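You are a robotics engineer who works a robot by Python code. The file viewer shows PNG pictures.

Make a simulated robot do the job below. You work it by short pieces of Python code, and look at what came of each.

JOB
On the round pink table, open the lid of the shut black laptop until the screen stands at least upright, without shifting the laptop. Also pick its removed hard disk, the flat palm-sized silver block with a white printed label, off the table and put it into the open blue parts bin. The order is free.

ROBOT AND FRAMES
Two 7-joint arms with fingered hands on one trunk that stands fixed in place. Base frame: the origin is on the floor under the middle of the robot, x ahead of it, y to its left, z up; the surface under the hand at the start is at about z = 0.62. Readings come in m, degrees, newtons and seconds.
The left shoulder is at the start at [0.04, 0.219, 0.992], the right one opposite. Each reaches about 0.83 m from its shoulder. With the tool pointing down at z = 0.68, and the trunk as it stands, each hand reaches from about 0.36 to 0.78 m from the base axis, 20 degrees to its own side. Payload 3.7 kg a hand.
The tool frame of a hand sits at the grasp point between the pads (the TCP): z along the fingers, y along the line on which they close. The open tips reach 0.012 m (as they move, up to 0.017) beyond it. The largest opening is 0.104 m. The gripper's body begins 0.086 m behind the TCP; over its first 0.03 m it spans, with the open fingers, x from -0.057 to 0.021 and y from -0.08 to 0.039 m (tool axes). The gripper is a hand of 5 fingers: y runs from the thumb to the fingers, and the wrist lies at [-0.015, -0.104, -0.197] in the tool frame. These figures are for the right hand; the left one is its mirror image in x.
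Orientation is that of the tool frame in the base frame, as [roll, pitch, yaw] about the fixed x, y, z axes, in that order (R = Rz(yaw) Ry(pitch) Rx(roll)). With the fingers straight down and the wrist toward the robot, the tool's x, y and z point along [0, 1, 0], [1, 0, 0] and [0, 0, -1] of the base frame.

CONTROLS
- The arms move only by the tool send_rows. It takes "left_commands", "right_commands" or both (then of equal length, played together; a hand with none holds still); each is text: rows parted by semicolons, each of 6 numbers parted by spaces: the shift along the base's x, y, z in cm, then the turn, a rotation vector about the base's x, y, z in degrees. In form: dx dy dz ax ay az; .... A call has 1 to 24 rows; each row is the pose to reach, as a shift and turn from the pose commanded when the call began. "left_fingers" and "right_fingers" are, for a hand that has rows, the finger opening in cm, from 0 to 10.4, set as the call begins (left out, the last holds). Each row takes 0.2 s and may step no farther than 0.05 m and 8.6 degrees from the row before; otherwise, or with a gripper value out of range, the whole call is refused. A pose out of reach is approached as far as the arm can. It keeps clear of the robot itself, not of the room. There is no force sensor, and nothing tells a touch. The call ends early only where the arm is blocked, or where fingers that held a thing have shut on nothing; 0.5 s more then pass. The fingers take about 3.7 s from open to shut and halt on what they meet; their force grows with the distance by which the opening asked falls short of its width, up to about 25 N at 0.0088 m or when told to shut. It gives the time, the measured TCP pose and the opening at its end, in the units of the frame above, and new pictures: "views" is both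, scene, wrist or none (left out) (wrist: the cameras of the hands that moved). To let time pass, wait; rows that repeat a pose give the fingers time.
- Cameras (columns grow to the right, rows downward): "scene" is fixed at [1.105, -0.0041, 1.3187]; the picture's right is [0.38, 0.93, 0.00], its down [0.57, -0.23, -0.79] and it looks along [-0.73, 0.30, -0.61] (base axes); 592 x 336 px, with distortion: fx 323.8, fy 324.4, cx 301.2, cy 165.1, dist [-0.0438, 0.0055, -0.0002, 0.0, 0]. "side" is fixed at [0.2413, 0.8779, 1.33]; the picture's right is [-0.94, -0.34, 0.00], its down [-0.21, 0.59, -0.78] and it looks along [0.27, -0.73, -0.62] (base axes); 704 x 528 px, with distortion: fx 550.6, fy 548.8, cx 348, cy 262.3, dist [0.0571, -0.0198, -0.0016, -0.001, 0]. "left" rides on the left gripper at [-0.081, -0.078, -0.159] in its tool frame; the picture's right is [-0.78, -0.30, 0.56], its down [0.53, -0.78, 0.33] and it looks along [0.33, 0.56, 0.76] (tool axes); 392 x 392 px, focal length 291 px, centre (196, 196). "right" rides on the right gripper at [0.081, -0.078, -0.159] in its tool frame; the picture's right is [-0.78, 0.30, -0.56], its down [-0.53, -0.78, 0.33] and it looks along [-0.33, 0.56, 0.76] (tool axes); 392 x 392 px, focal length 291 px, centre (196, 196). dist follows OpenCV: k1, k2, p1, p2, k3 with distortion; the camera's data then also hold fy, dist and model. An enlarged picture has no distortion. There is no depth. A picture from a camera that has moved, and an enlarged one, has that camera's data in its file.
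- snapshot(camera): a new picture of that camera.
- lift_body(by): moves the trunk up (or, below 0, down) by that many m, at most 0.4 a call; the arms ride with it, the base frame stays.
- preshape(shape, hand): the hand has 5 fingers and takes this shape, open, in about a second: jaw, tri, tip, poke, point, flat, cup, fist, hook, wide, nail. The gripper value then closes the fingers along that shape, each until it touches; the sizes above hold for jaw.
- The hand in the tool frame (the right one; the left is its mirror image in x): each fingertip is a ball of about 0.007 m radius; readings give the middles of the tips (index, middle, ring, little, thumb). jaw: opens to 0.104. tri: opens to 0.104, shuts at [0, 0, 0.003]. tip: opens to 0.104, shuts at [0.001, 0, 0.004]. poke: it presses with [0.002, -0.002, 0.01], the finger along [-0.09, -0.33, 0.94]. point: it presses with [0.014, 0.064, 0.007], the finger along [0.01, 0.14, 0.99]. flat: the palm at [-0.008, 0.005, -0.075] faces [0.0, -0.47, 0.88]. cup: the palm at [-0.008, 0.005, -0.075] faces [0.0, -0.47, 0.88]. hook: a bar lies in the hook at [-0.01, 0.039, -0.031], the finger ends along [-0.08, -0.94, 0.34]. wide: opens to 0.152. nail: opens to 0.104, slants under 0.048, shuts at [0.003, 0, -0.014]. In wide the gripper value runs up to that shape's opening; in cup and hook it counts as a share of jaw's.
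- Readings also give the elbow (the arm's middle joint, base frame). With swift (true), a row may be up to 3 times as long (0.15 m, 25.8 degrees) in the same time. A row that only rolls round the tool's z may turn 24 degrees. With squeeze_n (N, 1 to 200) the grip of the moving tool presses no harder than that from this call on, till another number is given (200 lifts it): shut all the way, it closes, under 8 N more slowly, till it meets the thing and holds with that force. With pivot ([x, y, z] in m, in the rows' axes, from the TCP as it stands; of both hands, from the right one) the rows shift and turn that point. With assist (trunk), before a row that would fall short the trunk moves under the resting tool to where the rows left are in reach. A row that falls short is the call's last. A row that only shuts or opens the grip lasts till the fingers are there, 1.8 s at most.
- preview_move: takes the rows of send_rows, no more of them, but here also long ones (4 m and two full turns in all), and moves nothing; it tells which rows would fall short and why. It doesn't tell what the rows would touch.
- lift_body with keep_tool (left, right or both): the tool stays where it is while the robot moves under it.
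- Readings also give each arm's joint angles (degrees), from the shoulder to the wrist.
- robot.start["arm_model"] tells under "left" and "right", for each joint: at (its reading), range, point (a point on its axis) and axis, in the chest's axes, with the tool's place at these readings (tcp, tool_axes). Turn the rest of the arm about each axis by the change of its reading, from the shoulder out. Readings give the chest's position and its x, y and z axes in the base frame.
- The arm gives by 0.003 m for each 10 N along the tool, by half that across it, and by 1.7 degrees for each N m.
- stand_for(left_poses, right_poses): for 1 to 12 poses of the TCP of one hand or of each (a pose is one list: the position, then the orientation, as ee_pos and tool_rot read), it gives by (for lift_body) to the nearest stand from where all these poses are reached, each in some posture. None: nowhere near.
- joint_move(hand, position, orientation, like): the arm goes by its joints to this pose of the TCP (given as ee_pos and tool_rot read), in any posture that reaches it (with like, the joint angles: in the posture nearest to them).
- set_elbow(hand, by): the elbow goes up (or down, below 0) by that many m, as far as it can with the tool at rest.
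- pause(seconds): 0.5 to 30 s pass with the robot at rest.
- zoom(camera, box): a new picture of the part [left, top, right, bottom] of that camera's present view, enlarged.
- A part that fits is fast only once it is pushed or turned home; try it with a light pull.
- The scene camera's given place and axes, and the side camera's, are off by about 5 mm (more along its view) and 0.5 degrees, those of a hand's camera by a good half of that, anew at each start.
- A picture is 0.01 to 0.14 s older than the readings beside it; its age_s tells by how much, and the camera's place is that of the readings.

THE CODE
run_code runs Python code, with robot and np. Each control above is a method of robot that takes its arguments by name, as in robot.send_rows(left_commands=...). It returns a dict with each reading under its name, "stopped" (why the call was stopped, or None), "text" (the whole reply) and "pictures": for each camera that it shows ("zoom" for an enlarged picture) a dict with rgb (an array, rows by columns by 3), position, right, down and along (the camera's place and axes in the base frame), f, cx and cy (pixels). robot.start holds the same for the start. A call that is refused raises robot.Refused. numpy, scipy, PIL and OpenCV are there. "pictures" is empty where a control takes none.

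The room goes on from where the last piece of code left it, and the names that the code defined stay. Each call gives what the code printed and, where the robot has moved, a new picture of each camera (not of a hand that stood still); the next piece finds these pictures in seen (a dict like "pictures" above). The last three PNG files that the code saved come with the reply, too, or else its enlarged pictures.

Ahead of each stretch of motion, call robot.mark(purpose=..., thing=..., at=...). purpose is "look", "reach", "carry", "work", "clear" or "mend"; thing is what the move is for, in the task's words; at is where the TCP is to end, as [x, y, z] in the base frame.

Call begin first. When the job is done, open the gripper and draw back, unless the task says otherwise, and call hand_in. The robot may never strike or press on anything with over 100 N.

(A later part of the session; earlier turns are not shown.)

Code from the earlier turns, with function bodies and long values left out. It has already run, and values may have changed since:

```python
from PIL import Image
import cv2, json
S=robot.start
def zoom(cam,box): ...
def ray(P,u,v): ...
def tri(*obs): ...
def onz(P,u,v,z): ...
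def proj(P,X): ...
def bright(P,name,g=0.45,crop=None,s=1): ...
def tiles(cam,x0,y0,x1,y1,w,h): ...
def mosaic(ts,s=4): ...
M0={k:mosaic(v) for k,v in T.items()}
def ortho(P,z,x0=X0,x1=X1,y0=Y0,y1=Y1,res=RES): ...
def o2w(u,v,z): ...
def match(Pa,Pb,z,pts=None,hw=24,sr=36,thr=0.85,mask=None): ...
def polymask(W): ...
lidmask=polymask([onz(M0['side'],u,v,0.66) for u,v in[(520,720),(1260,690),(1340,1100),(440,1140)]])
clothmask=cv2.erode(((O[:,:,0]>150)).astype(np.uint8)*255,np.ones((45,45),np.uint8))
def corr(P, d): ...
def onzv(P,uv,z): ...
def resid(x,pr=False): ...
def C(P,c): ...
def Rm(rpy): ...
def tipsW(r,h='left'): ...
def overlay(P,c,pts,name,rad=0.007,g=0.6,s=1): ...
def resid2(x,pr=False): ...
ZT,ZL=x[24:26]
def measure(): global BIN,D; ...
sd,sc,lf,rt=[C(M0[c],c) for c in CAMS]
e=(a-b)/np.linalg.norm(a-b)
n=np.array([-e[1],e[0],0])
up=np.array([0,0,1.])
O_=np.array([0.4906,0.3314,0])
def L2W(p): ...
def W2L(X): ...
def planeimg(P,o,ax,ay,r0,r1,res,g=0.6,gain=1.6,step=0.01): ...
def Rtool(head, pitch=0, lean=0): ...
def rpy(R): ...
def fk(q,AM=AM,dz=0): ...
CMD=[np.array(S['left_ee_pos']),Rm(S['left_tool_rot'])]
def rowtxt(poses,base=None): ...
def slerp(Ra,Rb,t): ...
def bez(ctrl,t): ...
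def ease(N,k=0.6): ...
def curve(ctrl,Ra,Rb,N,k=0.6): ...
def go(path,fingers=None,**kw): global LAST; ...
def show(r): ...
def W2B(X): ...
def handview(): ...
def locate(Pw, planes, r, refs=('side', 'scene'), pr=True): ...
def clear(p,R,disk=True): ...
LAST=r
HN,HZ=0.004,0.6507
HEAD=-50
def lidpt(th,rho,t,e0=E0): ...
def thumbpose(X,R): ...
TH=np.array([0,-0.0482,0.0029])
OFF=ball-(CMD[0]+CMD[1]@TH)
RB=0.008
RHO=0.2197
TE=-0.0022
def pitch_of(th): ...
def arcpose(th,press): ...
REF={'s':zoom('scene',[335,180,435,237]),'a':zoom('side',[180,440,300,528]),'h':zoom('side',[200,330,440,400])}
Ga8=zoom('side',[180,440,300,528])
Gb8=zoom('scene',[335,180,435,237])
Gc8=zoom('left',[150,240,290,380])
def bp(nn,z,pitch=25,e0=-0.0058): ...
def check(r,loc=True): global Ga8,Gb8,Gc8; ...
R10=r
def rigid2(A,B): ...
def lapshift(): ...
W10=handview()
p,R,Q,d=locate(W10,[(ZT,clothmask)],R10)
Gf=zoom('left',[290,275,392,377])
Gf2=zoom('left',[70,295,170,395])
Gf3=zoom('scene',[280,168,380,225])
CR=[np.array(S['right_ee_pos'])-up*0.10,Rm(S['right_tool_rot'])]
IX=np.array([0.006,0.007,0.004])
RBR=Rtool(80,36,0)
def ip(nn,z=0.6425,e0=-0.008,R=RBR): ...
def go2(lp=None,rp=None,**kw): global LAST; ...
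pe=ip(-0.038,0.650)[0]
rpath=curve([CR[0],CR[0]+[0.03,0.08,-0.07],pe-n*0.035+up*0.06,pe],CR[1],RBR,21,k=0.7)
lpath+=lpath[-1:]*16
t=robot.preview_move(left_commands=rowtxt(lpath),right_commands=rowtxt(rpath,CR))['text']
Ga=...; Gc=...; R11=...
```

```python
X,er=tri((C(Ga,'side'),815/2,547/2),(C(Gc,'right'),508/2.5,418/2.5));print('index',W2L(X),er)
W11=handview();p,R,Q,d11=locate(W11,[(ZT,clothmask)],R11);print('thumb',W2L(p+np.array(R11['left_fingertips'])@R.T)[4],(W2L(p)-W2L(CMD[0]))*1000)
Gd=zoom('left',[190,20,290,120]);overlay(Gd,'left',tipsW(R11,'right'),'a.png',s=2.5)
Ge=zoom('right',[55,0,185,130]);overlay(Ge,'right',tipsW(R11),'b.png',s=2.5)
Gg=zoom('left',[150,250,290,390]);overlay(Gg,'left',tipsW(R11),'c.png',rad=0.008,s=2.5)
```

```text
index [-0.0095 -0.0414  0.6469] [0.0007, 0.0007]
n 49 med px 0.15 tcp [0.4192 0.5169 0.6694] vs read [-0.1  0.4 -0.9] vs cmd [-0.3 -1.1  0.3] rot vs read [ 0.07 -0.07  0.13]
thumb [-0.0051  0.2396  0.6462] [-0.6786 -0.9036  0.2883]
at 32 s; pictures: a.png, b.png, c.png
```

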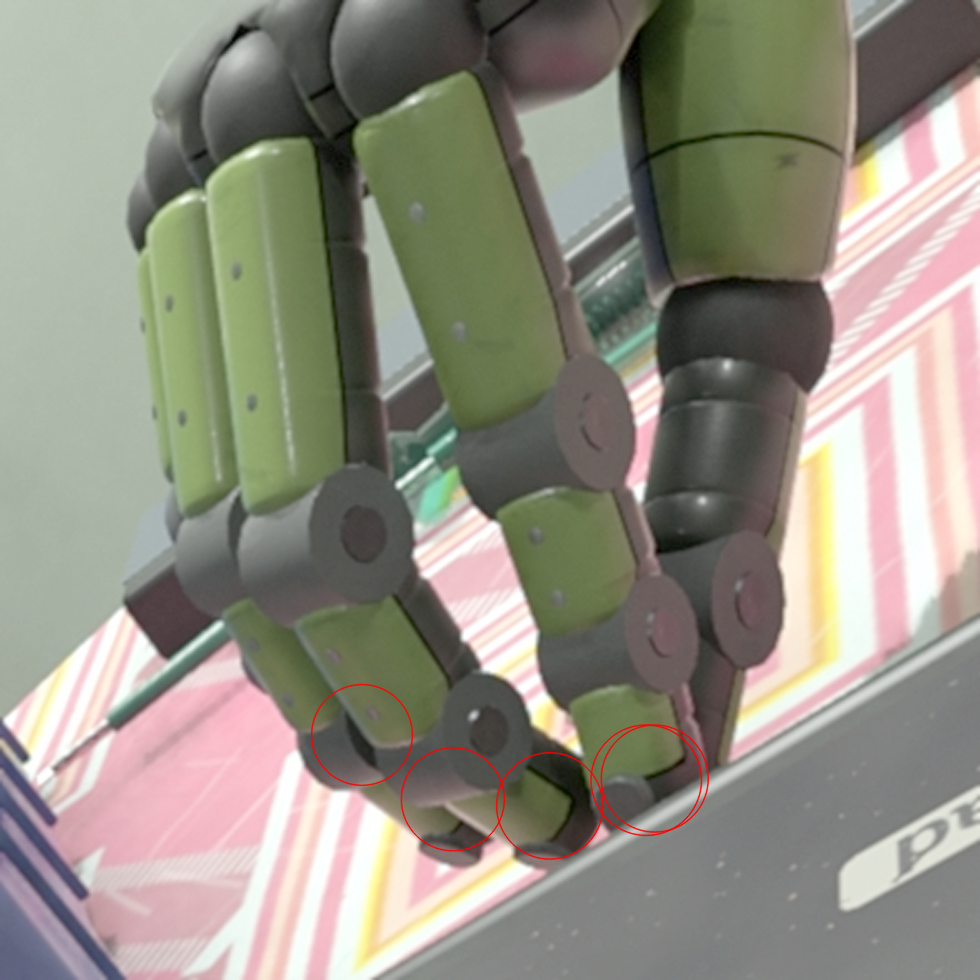

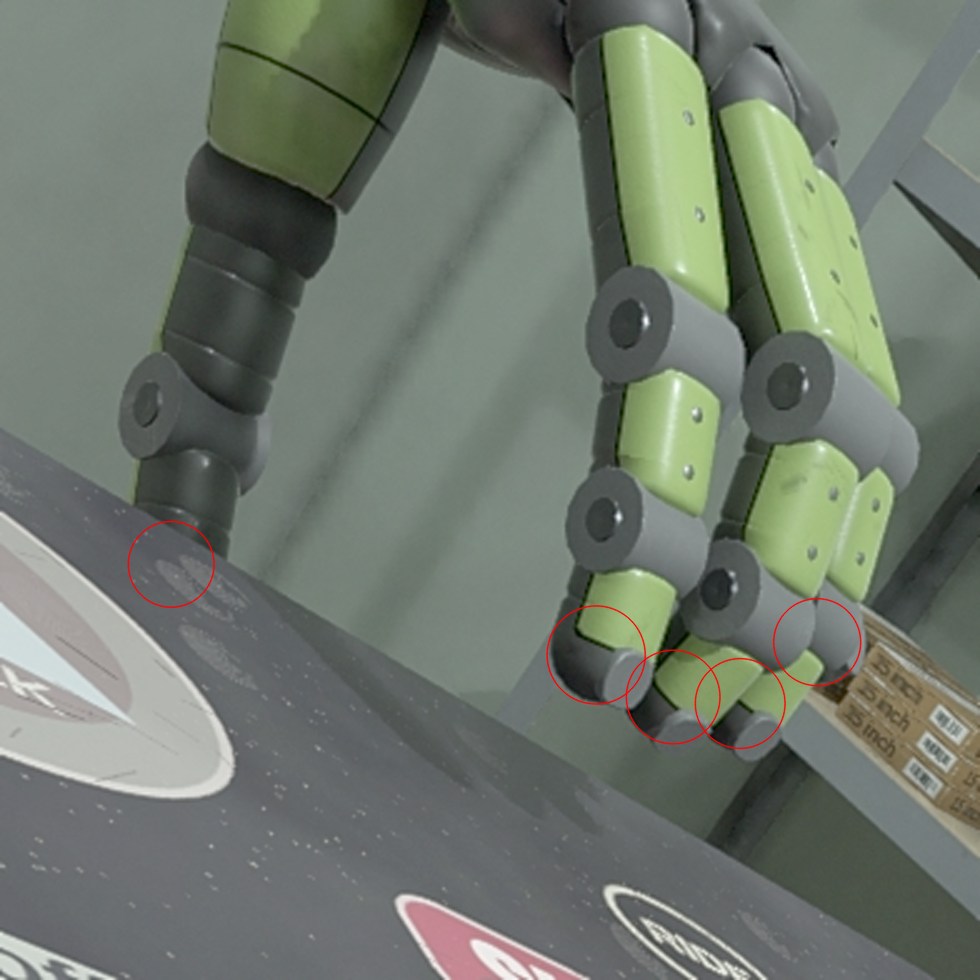

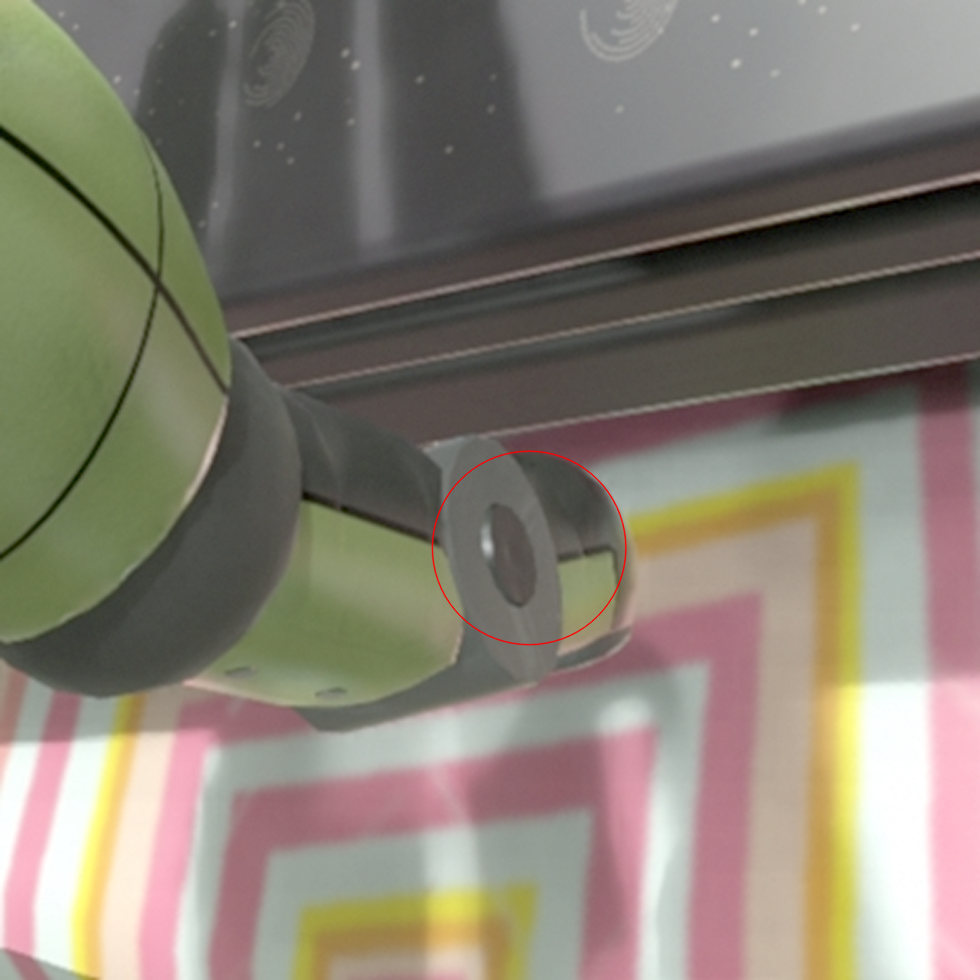

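```python
for nm,a,b in[('mid DIP',(715,476),(487,731)),('mid PIP',(715,323),(362,532)),('idx DIP',(880,465),(660,632)),('idx PIP',(920,314),(594,421)),('idx nail',(795,578),(622,803))]:
    X,er=tri((C(Ga,'side'),a[0]/2,a[1]/2),(corr(C(Gd,'left'),d11),b[0]/2.5,b[1]/2.5));print(nm,W2L(X),er)
X,er=tri((C(Ge,'right'),146/2.5,403/2.5),(corr(C(Gg,'left'),d11),513/2.5,555/2.5));print('left thumb knuckle cap',W2L(X),er)
o,d=ray(corr(C(Gg,'left'),d11),538/2.5,552/2.5);print(W2L(o+d*0.1856))
```

```text
mid DIP [ 0.0036 -0.0405  0.6629] [0.0002, 0.0002]
mid PIP [ 0.0025 -0.0419  0.6921] [0.0001, 0.0001]
idx DIP [-0.02   -0.043   0.6608] [0.0001, 0.0001]
idx PIP [-0.0261 -0.0481  0.6855] [0.0004, 0.0004]
idx nail [-0.0072 -0.034   0.6479] [0.0002, 0.0002]
left thumb knuckle cap [-0.0175  0.2488  0.6649] [0.0008, 0.0008]
[-0.0058  0.2398  0.6459]
at 32 s; pictures: none, as the robot has not moved
```

```python
IX=CR[1].T@(L2W([-0.0095,-0.0414,0.6469])-CR[0]);RBR2=Rtool(78,40,0)
def ip(nn,z=0.6415,e0=-0.008,R=RBR2):return (L2W([e0,nn,z])-R@IX,R)
rpath=[ip(-0.036,0.6445,-0.009,slerp(RBR,RBR2,0.4)),ip(-0.028,0.642,-0.0085,slerp(RBR,RBR2,0.85)),ip(-0.021),ip(-0.017),ip(-0.0135),ip(-0.0105),ip(-0.008)]
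robot.mark(purpose='mend',thing='laptop',at=list(map(float,rpath[-1][0])))
r=go2(None,rpath);R12=r;print(W2L(tipsW(r,'right')))
LS=lapshift()
Ga=zoom('side',[255,305,375,395]);overlay(Ga,'side',[],'a.png',s=1.5)
Gc=zoom('right',[90,170,270,350]);overlay(Gc,'right',[],'c.png',s=2.5)
```

```text
stopped None t 33.6 pos [0.4192, 0.5167, 0.6702] err mm [-0.3 -1.3  1.1] rot err [ 0.02  0.28 -0.  ] open 0.0796
 joints [8.2, 60.2, 23.6, 68.4, 109.8, -89.8, -72.7] elbow [0.0807, 0.4978, 0.7436] chest [0.0018, 0.002, 0.8897]
 tips [[-0.0054, 0.0474, 0.0042], [0.0115, 0.0487, 0.0043], [0.0278, 0.0482, -0.0001], [0.0421, 0.0485, -0.0149], [0.0005, -0.0484, 0.0031]]
right [0.4958, 0.3126, 0.6444] err enz [ 3.6 -4.6  1. ] 0.0 [80.6, -11.1, -110.8, 55.5, -139.8, -12.4, -130.2] [0.3421, -0.1409, 0.831] 
 tips [[0.005, -0.0021, 0.002], [-0.011, 0.001, 0.0028], [-0.0271, 0.0037, -0.0002], [-0.0417, 0.0058, -0.0117], [-0.0013, -0.0103, 0.0021]]
[[-0.0069 -0.0167  0.6415]
 [ 0.0079 -0.0236  0.6429]
 [ 0.0212 -0.0327  0.6469]
 [ 0.0298 -0.0458  0.6571]
 [-0.0053 -0.0255  0.6362]]
side 37 turn 0.24 shift of middle mm [-0.2936 -4.1368]
scene 43 turn 0.25 shift of middle mm [-0.2965 -4.0691]
at 34 s; pictures: scene, right, side, a.png, c.png
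```

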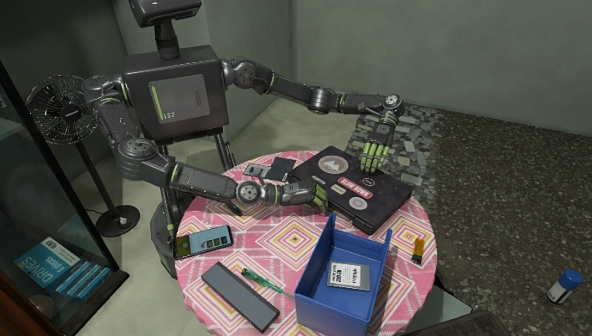

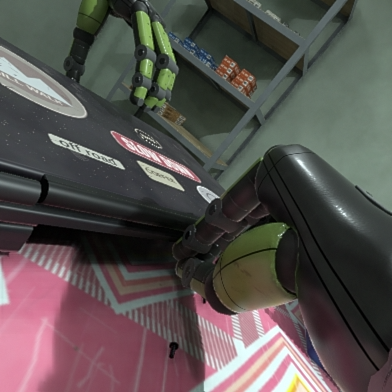

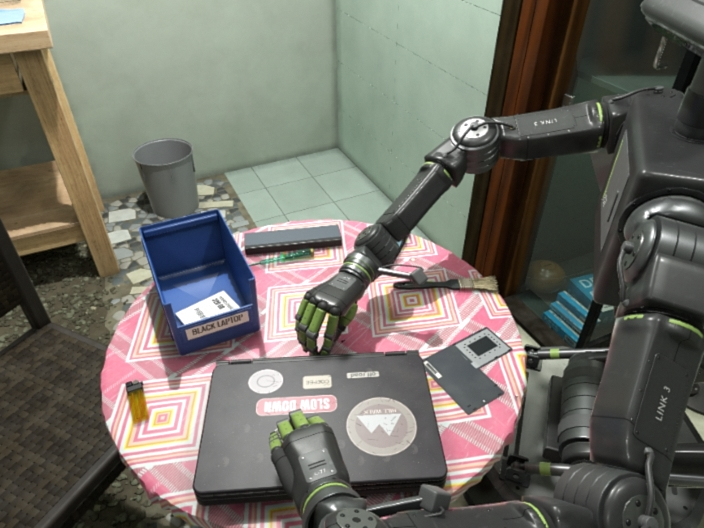

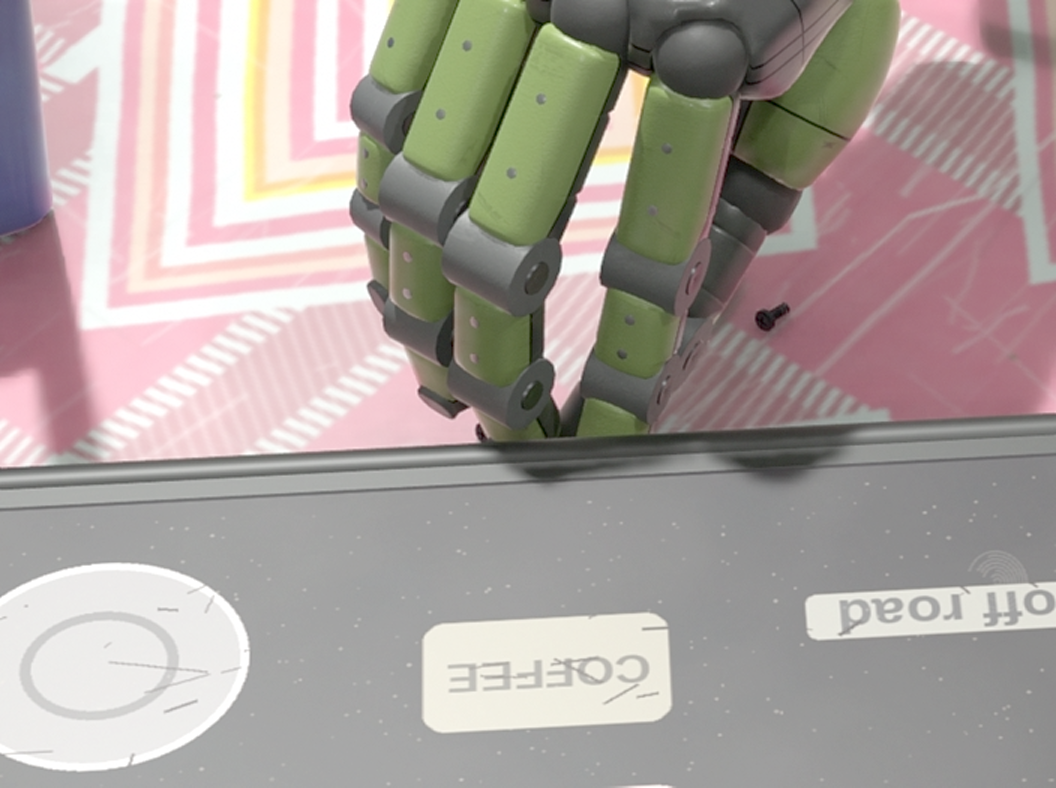

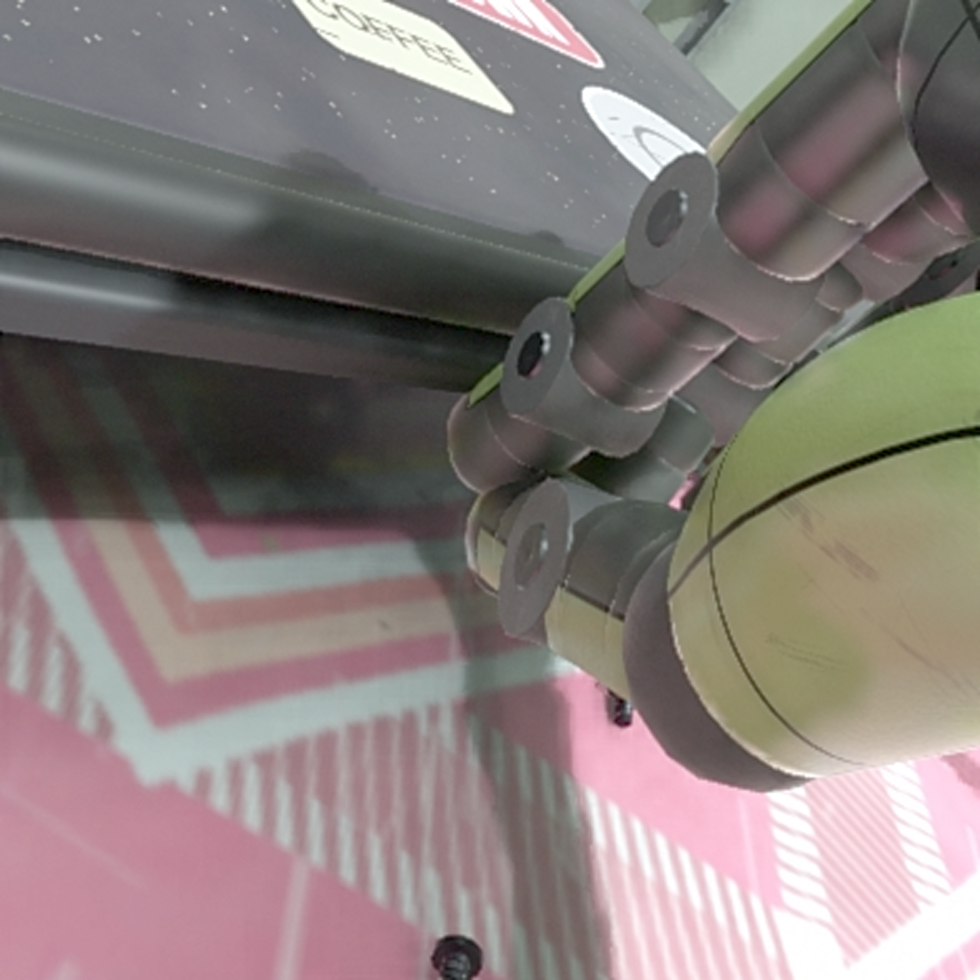

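```python
rpath=[ip(-0.0065),ip(-0.005),ip(-0.0037)]+[ip(-0.0037)]*4
lpath=[bp(0.238,0.6463),bp(0.2365,0.6464),bp(0.234,0.6465),bp(0.231,0.6465),bp(0.2275,0.647),bp(0.224,0.6476),bp(0.2217,0.648)]
robot.mark(purpose='work',thing='laptop lid',at=list(map(float,lpath[-1][0])))
r=go2(lpath,rpath);R13=r;print(W2L(tipsW(r,'right')))
LS=lapshift()
def check2(r):
    global Ga8,Gb8,Gc8,WV,dV
    WV=handview()
    p,R,Q,dV=locate(WV,[(ZT,clothmask)],r);print('thumb',W2L(p+np.array(r['left_fingertips'])@R.T)[4],'tcp vs cmd enz',(W2L(p)-W2L(CMD[0]))*1000,'asked',W2L(CMD[0]+CMD[1]@TH+OFF))
    Ga8=zoom('side',[180,440,300,528]);Gb8=zoom('scene',[335,180,435,237]);Gc8=zoom('left',[150,250,290,390])
    Image.fromarray(np.hstack([REF['a']['rgb'],Ga8['rgb']])).save('a.png');Image.fromarray(np.hstack([REF['s']['rgb'],Gb8['rgb']])).save('b.png');overlay(Gc8,'left',[],'c.png',s=2.5)
check2(r)
```

```text
stopped None t 35.5 pos [0.4253, 0.5034, 0.6722] err mm [-1.   1.3  1.3] rot err [ 0.18  0.41 -0.  ] open 0.0815
 joints [8.1, 59.4, 23.1, 71.8, 108.9, -88.2, -70.2] elbow [0.0814, 0.4948, 0.7375] chest [0.0001, 0.0027, 0.8904]
 tips [[-0.0054, 0.0474, 0.0042], [0.0115, 0.0487, 0.0043], [0.0278, 0.0482, -0.0001], [0.0421, 0.0485, -0.0149], [0.0016, -0.0536, 0.0018]]
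right [0.4929, 0.3178, 0.645] err enz [ 2.9 -2.9  1.6] 0.0 [80.5, -11.7, -110.8, 55.0, -139.7, -12.4, -130.1] [0.3422, -0.1364, 0.8311] 
 tips [[0.005, -0.0021, 0.002], [-0.011, 0.001, 0.0028], [-0.0271, 0.0037, -0.0002], [-0.0417, 0.0058, -0.0117], [-0.0029, -0.0103, 0.0017]]
[[-0.0075 -0.0108  0.6421]
 [ 0.0073 -0.0176  0.6435]
 [ 0.0205 -0.0268  0.6475]
 [ 0.0292 -0.0398  0.6577]
 [-0.0048 -0.0207  0.6371]]
side 30 turn -0.08 shift of middle mm [-0.0782  0.5803]
scene 43 turn -0.08 shift of middle mm [-0.0437  0.6734]
n 60 med px 0.13 tcp [0.4261 0.5035 0.6724] vs read [0.8 0.1 0.2] vs cmd [-0.1  1.4  1.5] rot vs read [-0.01 -0.04  0.16]
thumb [-0.0046  0.2299  0.6484] tcp vs cmd enz [0.4657 1.3612 1.4944] asked [-0.0058  0.2217  0.648 ]
at 35 s; pictures: scene, right, left, side, a.png, b.png, c.png
```

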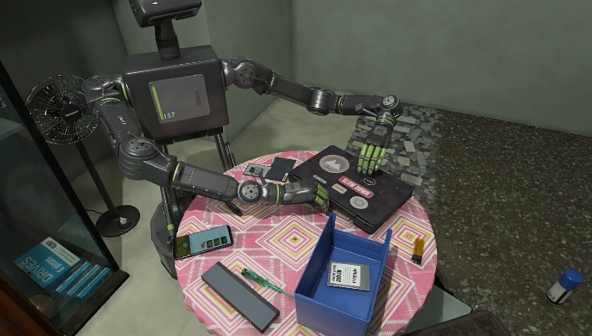

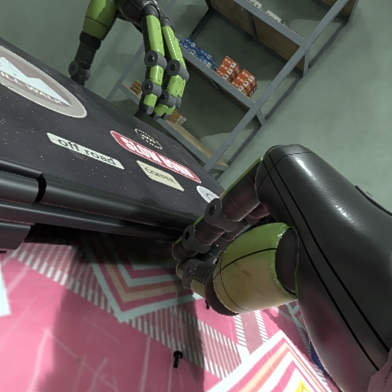

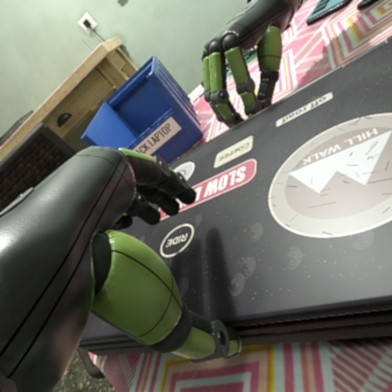

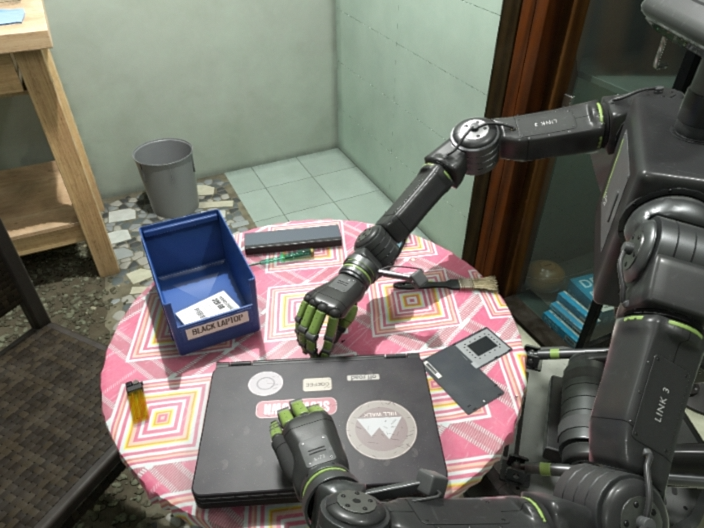

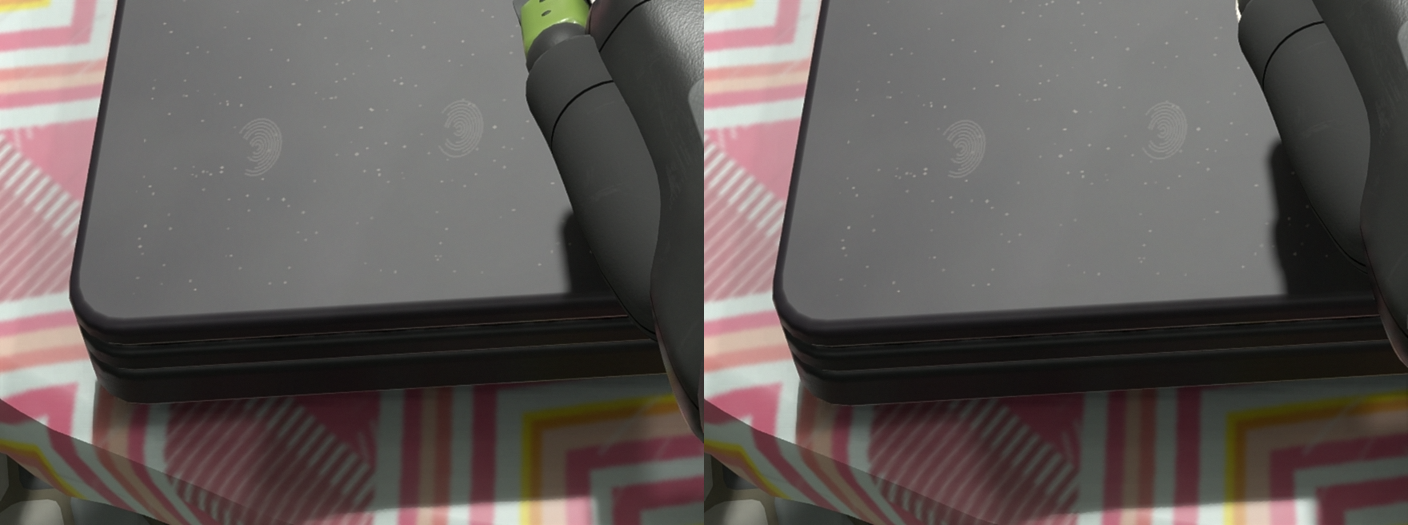

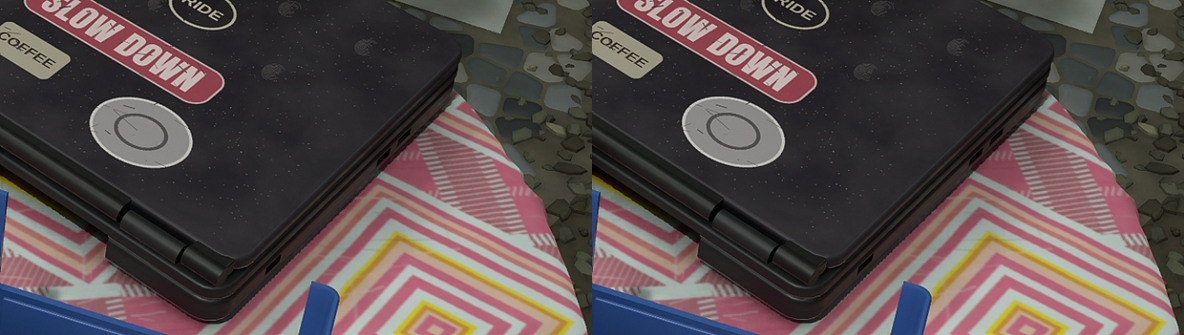

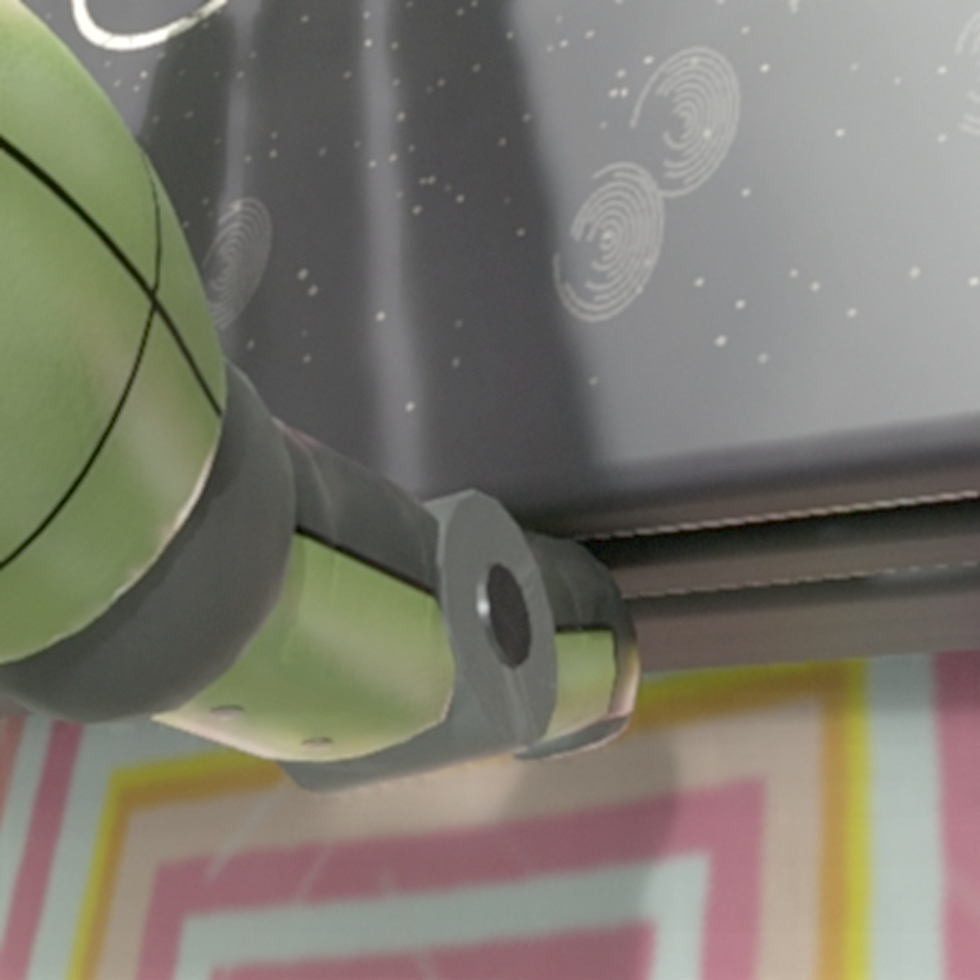

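```python
robot.mark(purpose='work',thing='laptop lid',at=list(map(float,arcpose(106,0.004)[0])))
lpath=[bp(0.2207,0.6488,25.5),bp(0.2200,0.650,26.2),bp(0.2197,0.652,27),bp(0.2197,0.654,27.8),bp(0.2197,0.656,28.5)]
r=go2(lpath);R14=r;print(W2L(tipsW(r,'right'))[0]);check2(r)
```

```text
stopped None t 37.0 pos [0.426, 0.5044, 0.6807] err mm [-0.1  3.  -0.7] rot err [ 0.4   0.46 -0.  ] open 0.0793
 joints [8.4, 58.6, 24.9, 70.8, 110.7, -89.1, -70.8] elbow [0.0801, 0.4959, 0.7381] chest [0.0001, 0.0032, 0.8904]
 tips [[-0.0054, 0.0474, 0.0042], [0.0115, 0.0487, 0.0043], [0.0278, 0.0482, -0.0001], [0.0421, 0.0485, -0.0149], [0.0003, -0.0509, 0.0016]]
right [0.4934, 0.3163, 0.6449] err enz [ 2.8 -4.5  1.5] 0.0 [80.4, -11.4, -110.6, 55.2, -139.8, -12.3, -130.3] [0.3395, -0.1393, 0.833] 
 tips [[0.0061, -0.0038, 0.0022], [-0.011, 0.001, 0.0028], [-0.0271, 0.0037, -0.0002], [-0.0417, 0.0058, -0.0117], [-0.0029, -0.011, 0.002]]
[-0.0092 -0.0127  0.6408]
n 63 med px 0.11 tcp [0.4261 0.5059 0.6798] vs read [ 0.1  1.5 -0.9] vs cmd [-0.   4.5 -1.6] rot vs read [ 0.05 -0.    0.19]
thumb [-0.0038  0.2282  0.6546] tcp vs cmd enz [ 1.7439  4.162  -1.5707] asked [-0.0058  0.2197  0.656 ]
at 37 s; pictures: scene, left, side, a.png, b.png, c.png
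```

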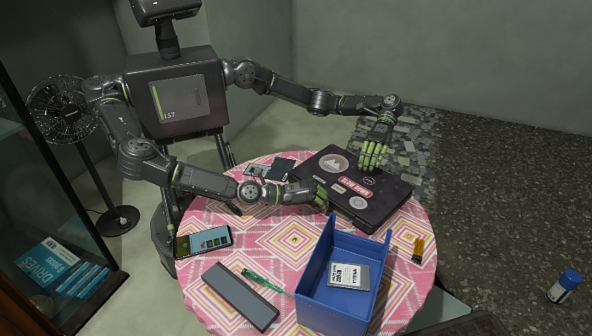

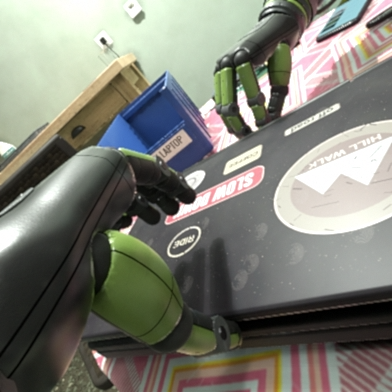

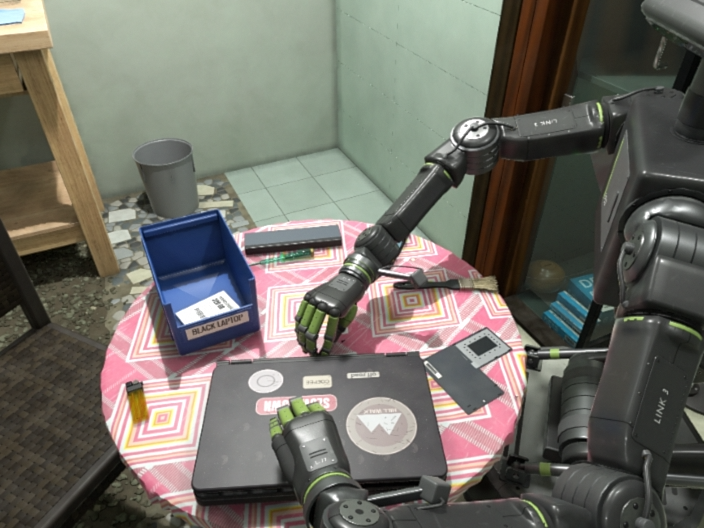

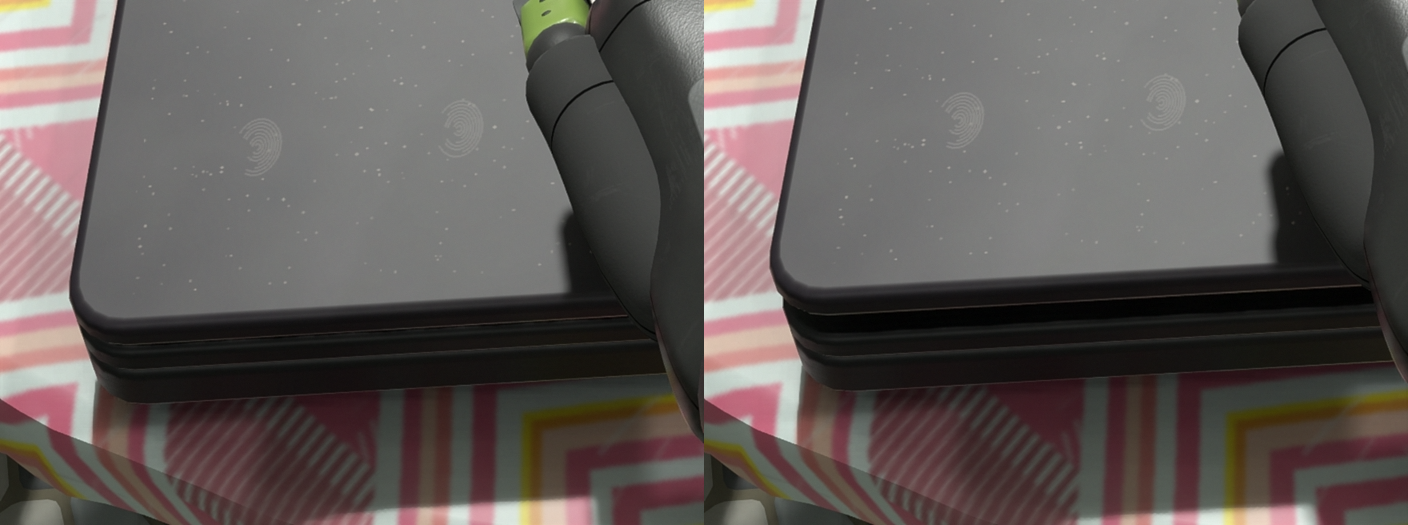

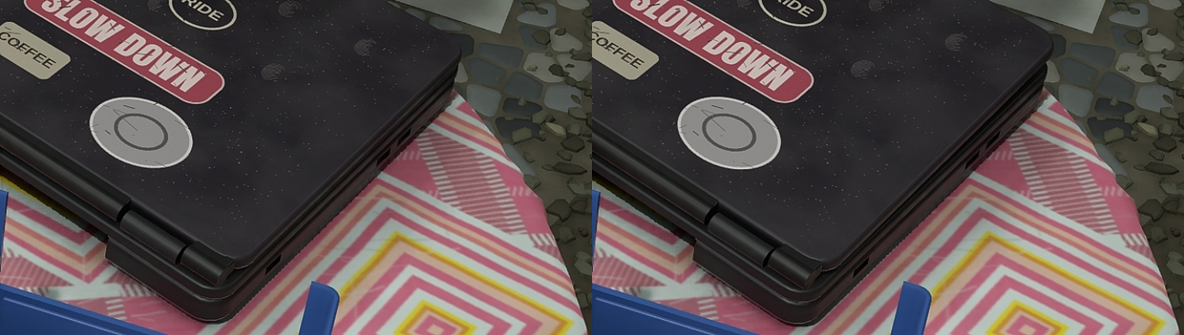

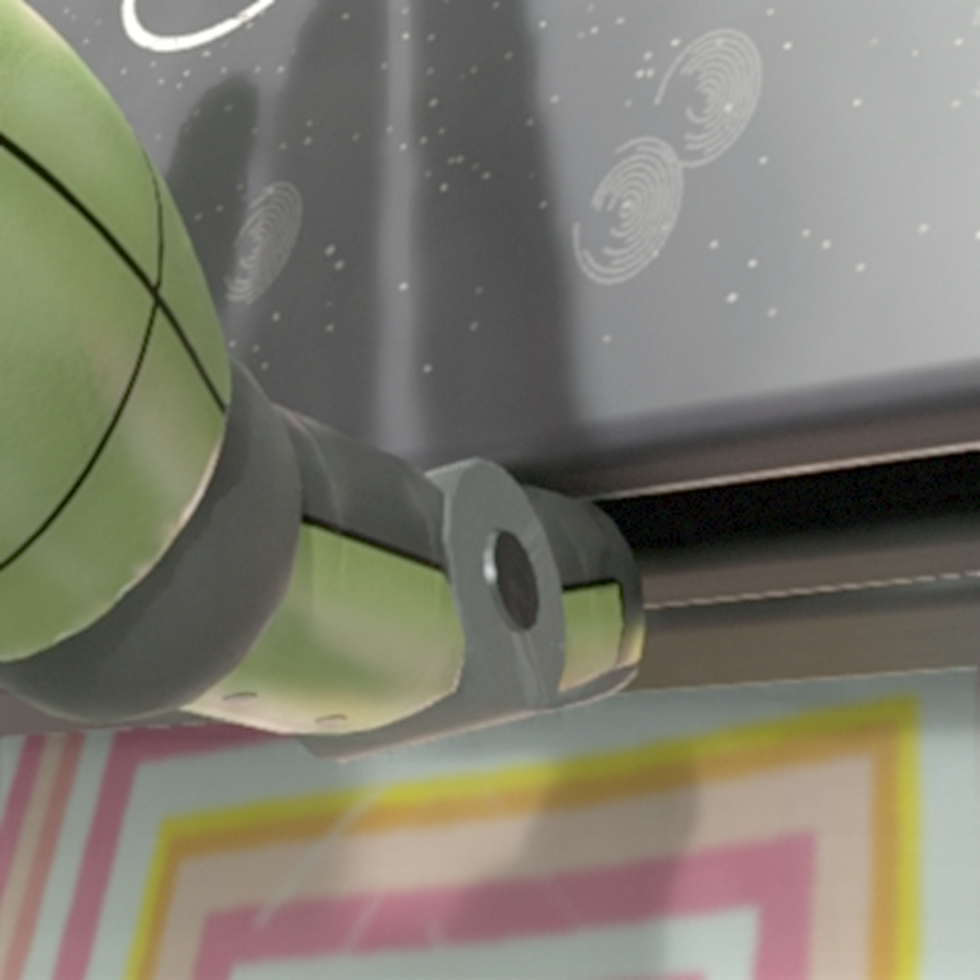

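```python
HN=0.0012
def pitch2(th):return 28.5+16.5*np.sin(np.pi/2*np.clip((th-2.1)/28,0,1))
def arc2(th):
    ph=np.radians(17+(th-2.1)+pitch2(th)-28.5)
    press=np.interp(th,[2.1,10,22,35],[0.0087,0.0075,0.0057,0.0045])
    return thumbpose(lidpt(th,RHO+RB*np.cos(ph)-press,TE-RB*np.sin(ph)+0.0018,-0.0058)-OFF,Rtool(HEAD,pitch2(th),0))
ths=[3.2,4.8,7,9.7,12.8,16.3,20,23.8,27.4,30.6,33.2,35]
lpath=[arc2(t_) for t_ in ths];print(np.linalg.norm(arc2(2.1)[0]-CMD[0]))
rpath=[ip(np.interp(t_,[10,35],[-0.0037,-0.0055])) for t_ in ths]
t=robot.preview_move(left_commands=rowtxt(lpath),right_commands=rowtxt(rpath,CR))['text'];print(t[:200])
if 'short' not in t:
    r=go2(lpath,rpath);R15=r;print(W2L(tipsW(r,'right'))[0],W2L(tipsW(r))[4])
    Ga8=zoom('side',[180,440,300,528]);Gb8=zoom('scene',[335,180,435,237]);Gc8=zoom('left',[150,250,290,390])
    Image.fromarray(np.hstack([REF['a']['rgb'],Ga8['rgb']])).save('a.png');Image.fromarray(np.hstack([REF['s']['rgb'],Gb8['rgb']])).save('b.png');overlay(Gc8,'left',[],'c.png',s=2.5)
```

```text
0.00010691426312154872
every row is in reach
left fingertips at the last pose, as now bent (base frame): [[0.453, 0.443, 0.837], [0.466, 0.454, 0.838], [0.477, 0.467, 0.84], [0.481, 0.484, 0.851], [0.412, 0.501, 0.769]]
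rig
stopped None t 39.9 pos [0.4357, 0.4754, 0.8055] err mm [ 1.6 -0.5 -0.1] rot err [-0.13  0.15 -0.2 ] open 0.0803
 joints [14.0, 58.3, 31.1, 76.3, 121.3, -87.6, -59.6] elbow [0.0942, 0.4955, 0.7417] chest [0.0008, 0.0033, 0.8908]
 tips [[-0.0054, 0.0474, 0.0042], [0.0115, 0.0487, 0.0043], [0.0278, 0.0482, -0.0001], [0.0421, 0.0485, -0.0149], [-0.0012, -0.0507, 0.0024]]
right [0.4926, 0.3158, 0.6428] err enz [ 1.9 -2.9 -0.6] 0.0 [80.2, -11.3, -110.5, 55.4, -139.9, -12.2, -130.5] [0.3446, -0.1393, 0.8324] 
 tips [[0.0061, -0.0022, 0.0022], [-0.011, 0.001, 0.0028], [-0.0271, 0.0037, -0.0002], [-0.0417, 0.0058, -0.0117], [-0.0036, -0.0096, 0.0017]]
[-0.0094 -0.0119  0.6397] [-0.0053  0.1863  0.768 ]
at 40 s; pictures: scene, left, side, a.png, b.png, c.png
```

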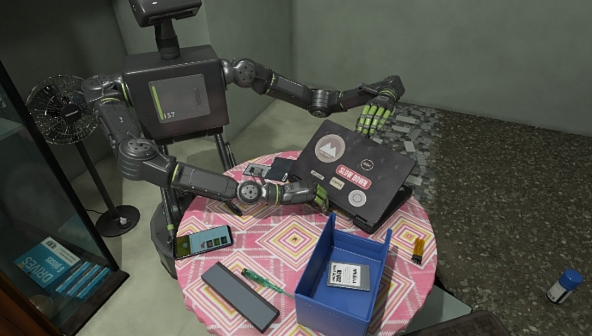

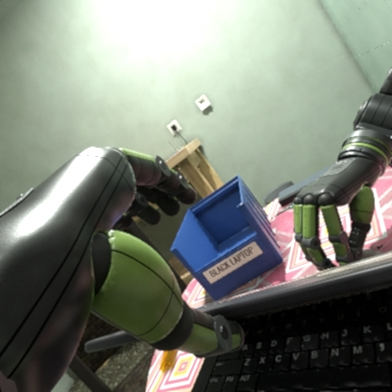

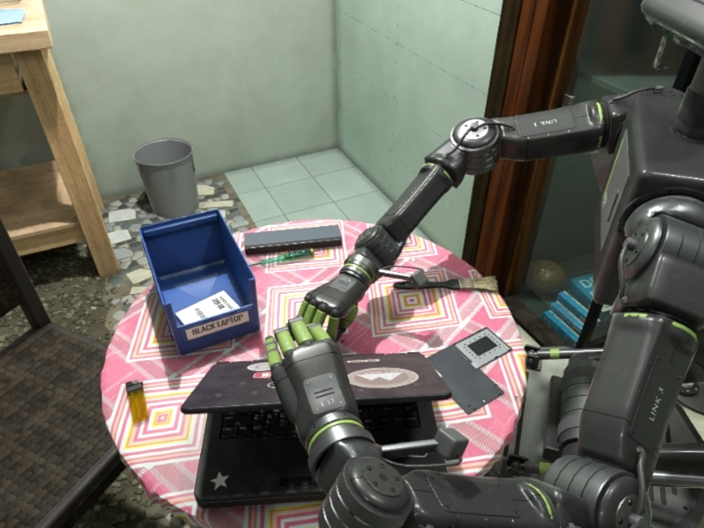

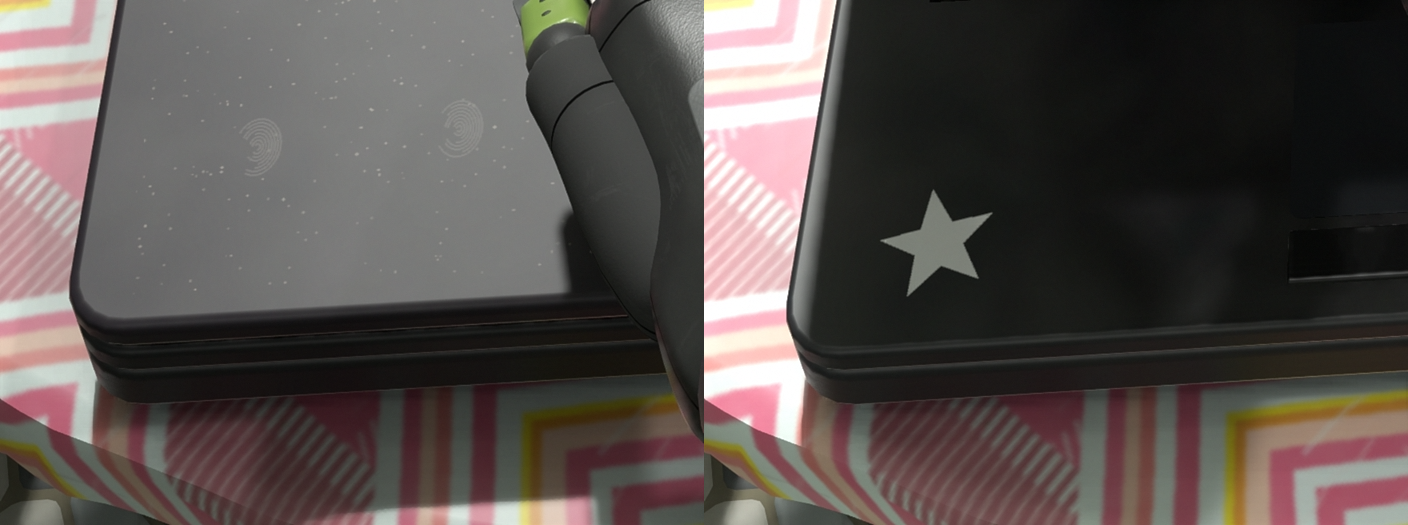

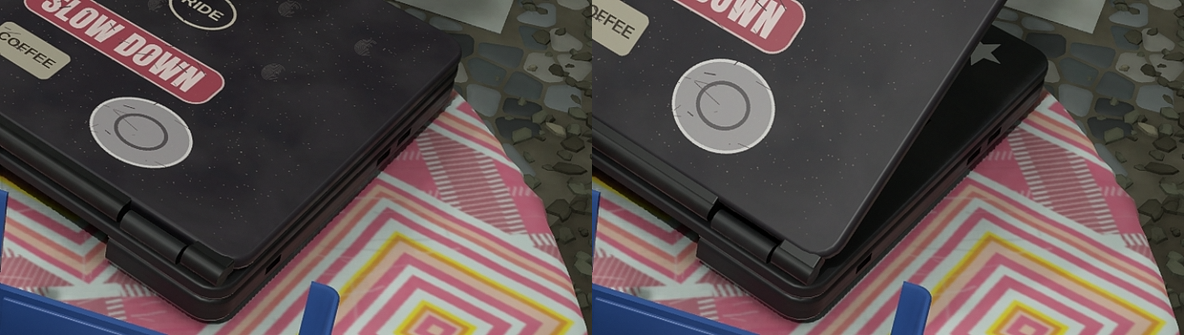

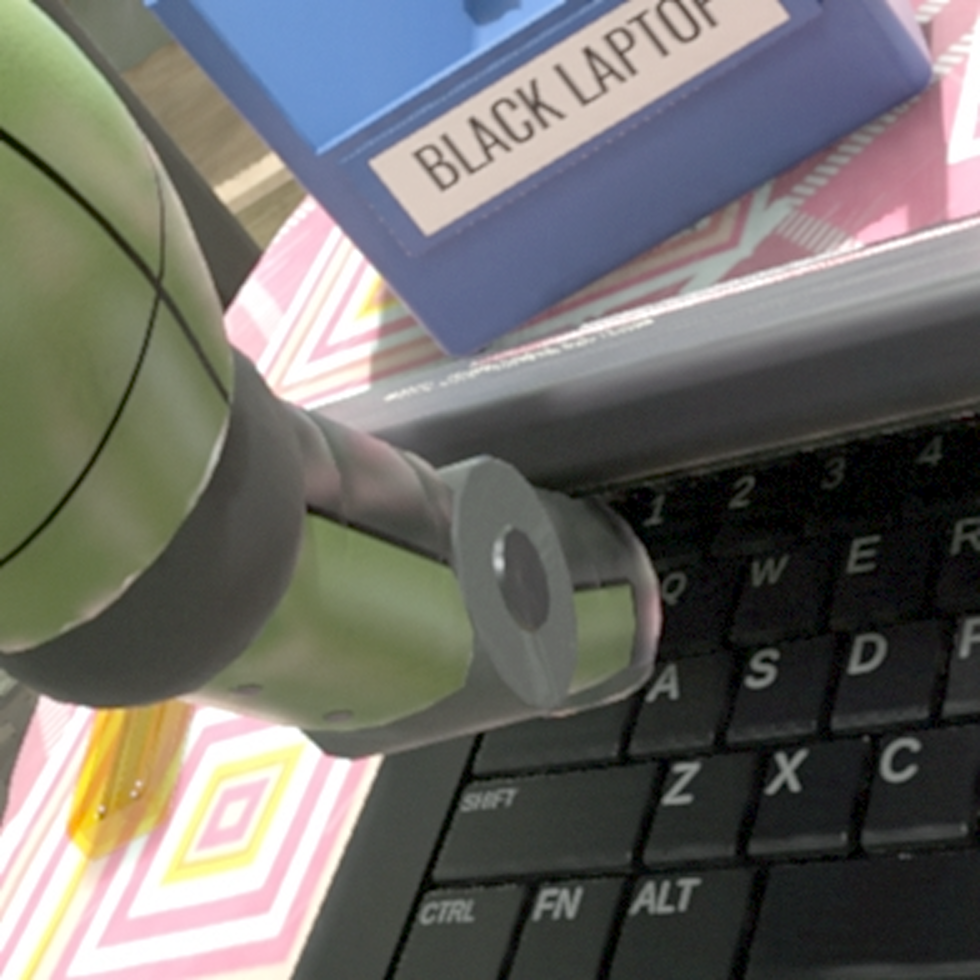

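```python
HN=0.0038
def lidimg(P,th,hn=None,res=0.0005):
    es=np.arange(-0.15,0.15,res);rs=np.arange(0.2,0.06,-res);ge,gr=np.meshgrid(es,rs);a=np.radians(th);t=ZL-HZ
    pts=L2W(np.stack([ge.ravel(),(hn or HN)+gr.ravel()*np.cos(a)-t*np.sin(a),HZ+gr.ravel()*np.sin(a)+t*np.cos(a)],1))
    uv=proj(P,pts).astype(np.float32)-0.5
    return cv2.remap(P['rgb'][:,:,1],uv[:,0].reshape(ge.shape),uv[:,1].reshape(ge.shape),cv2.INTER_LINEAR).astype(float)
L0=lidimg(sc,0,0.004)
def lidangle(lo,hi,box):
    P=C(zoom('scene',box),'scene');ths=np.arange(lo,hi,0.25)
    c=[np.corrcoef(L0.ravel(),lidimg(P,t_).ravel())[0,1] for t_ in ths];return ths[int(np.argmax(c))],max(c)
th,c=lidangle(28,40,[270,115,440,211]);print(th,c)
def inlid(X,th):
    q=W2L(X);a=np.radians(th);u,v=q[1]-HN,q[2]-HZ;return u*np.cos(a)+v*np.sin(a),-u*np.sin(a)+v*np.cos(a)
print('ball',inlid(tipsW(R15)[4]+n*0.001-up*0.001,th),'asked',inlid(CMD[0]+CMD[1]@TH+OFF,th),'edge',RHO,TE)
Ge=zoom('right',[0,0,200,200]);Gs=zoom('left',[180,270,270,360])
```

```text
35.75 0.9768092256708079
ball (np.float64(0.21686265316526507), np.float64(-0.012869911284789079)) asked (np.float64(0.21617279443184806), np.float64(-0.009069994603066844)) edge 0.2197 -0.0022
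at 40 s; pictures: 276_zoom.png, 277_zoom.png, 278_zoom.png
```

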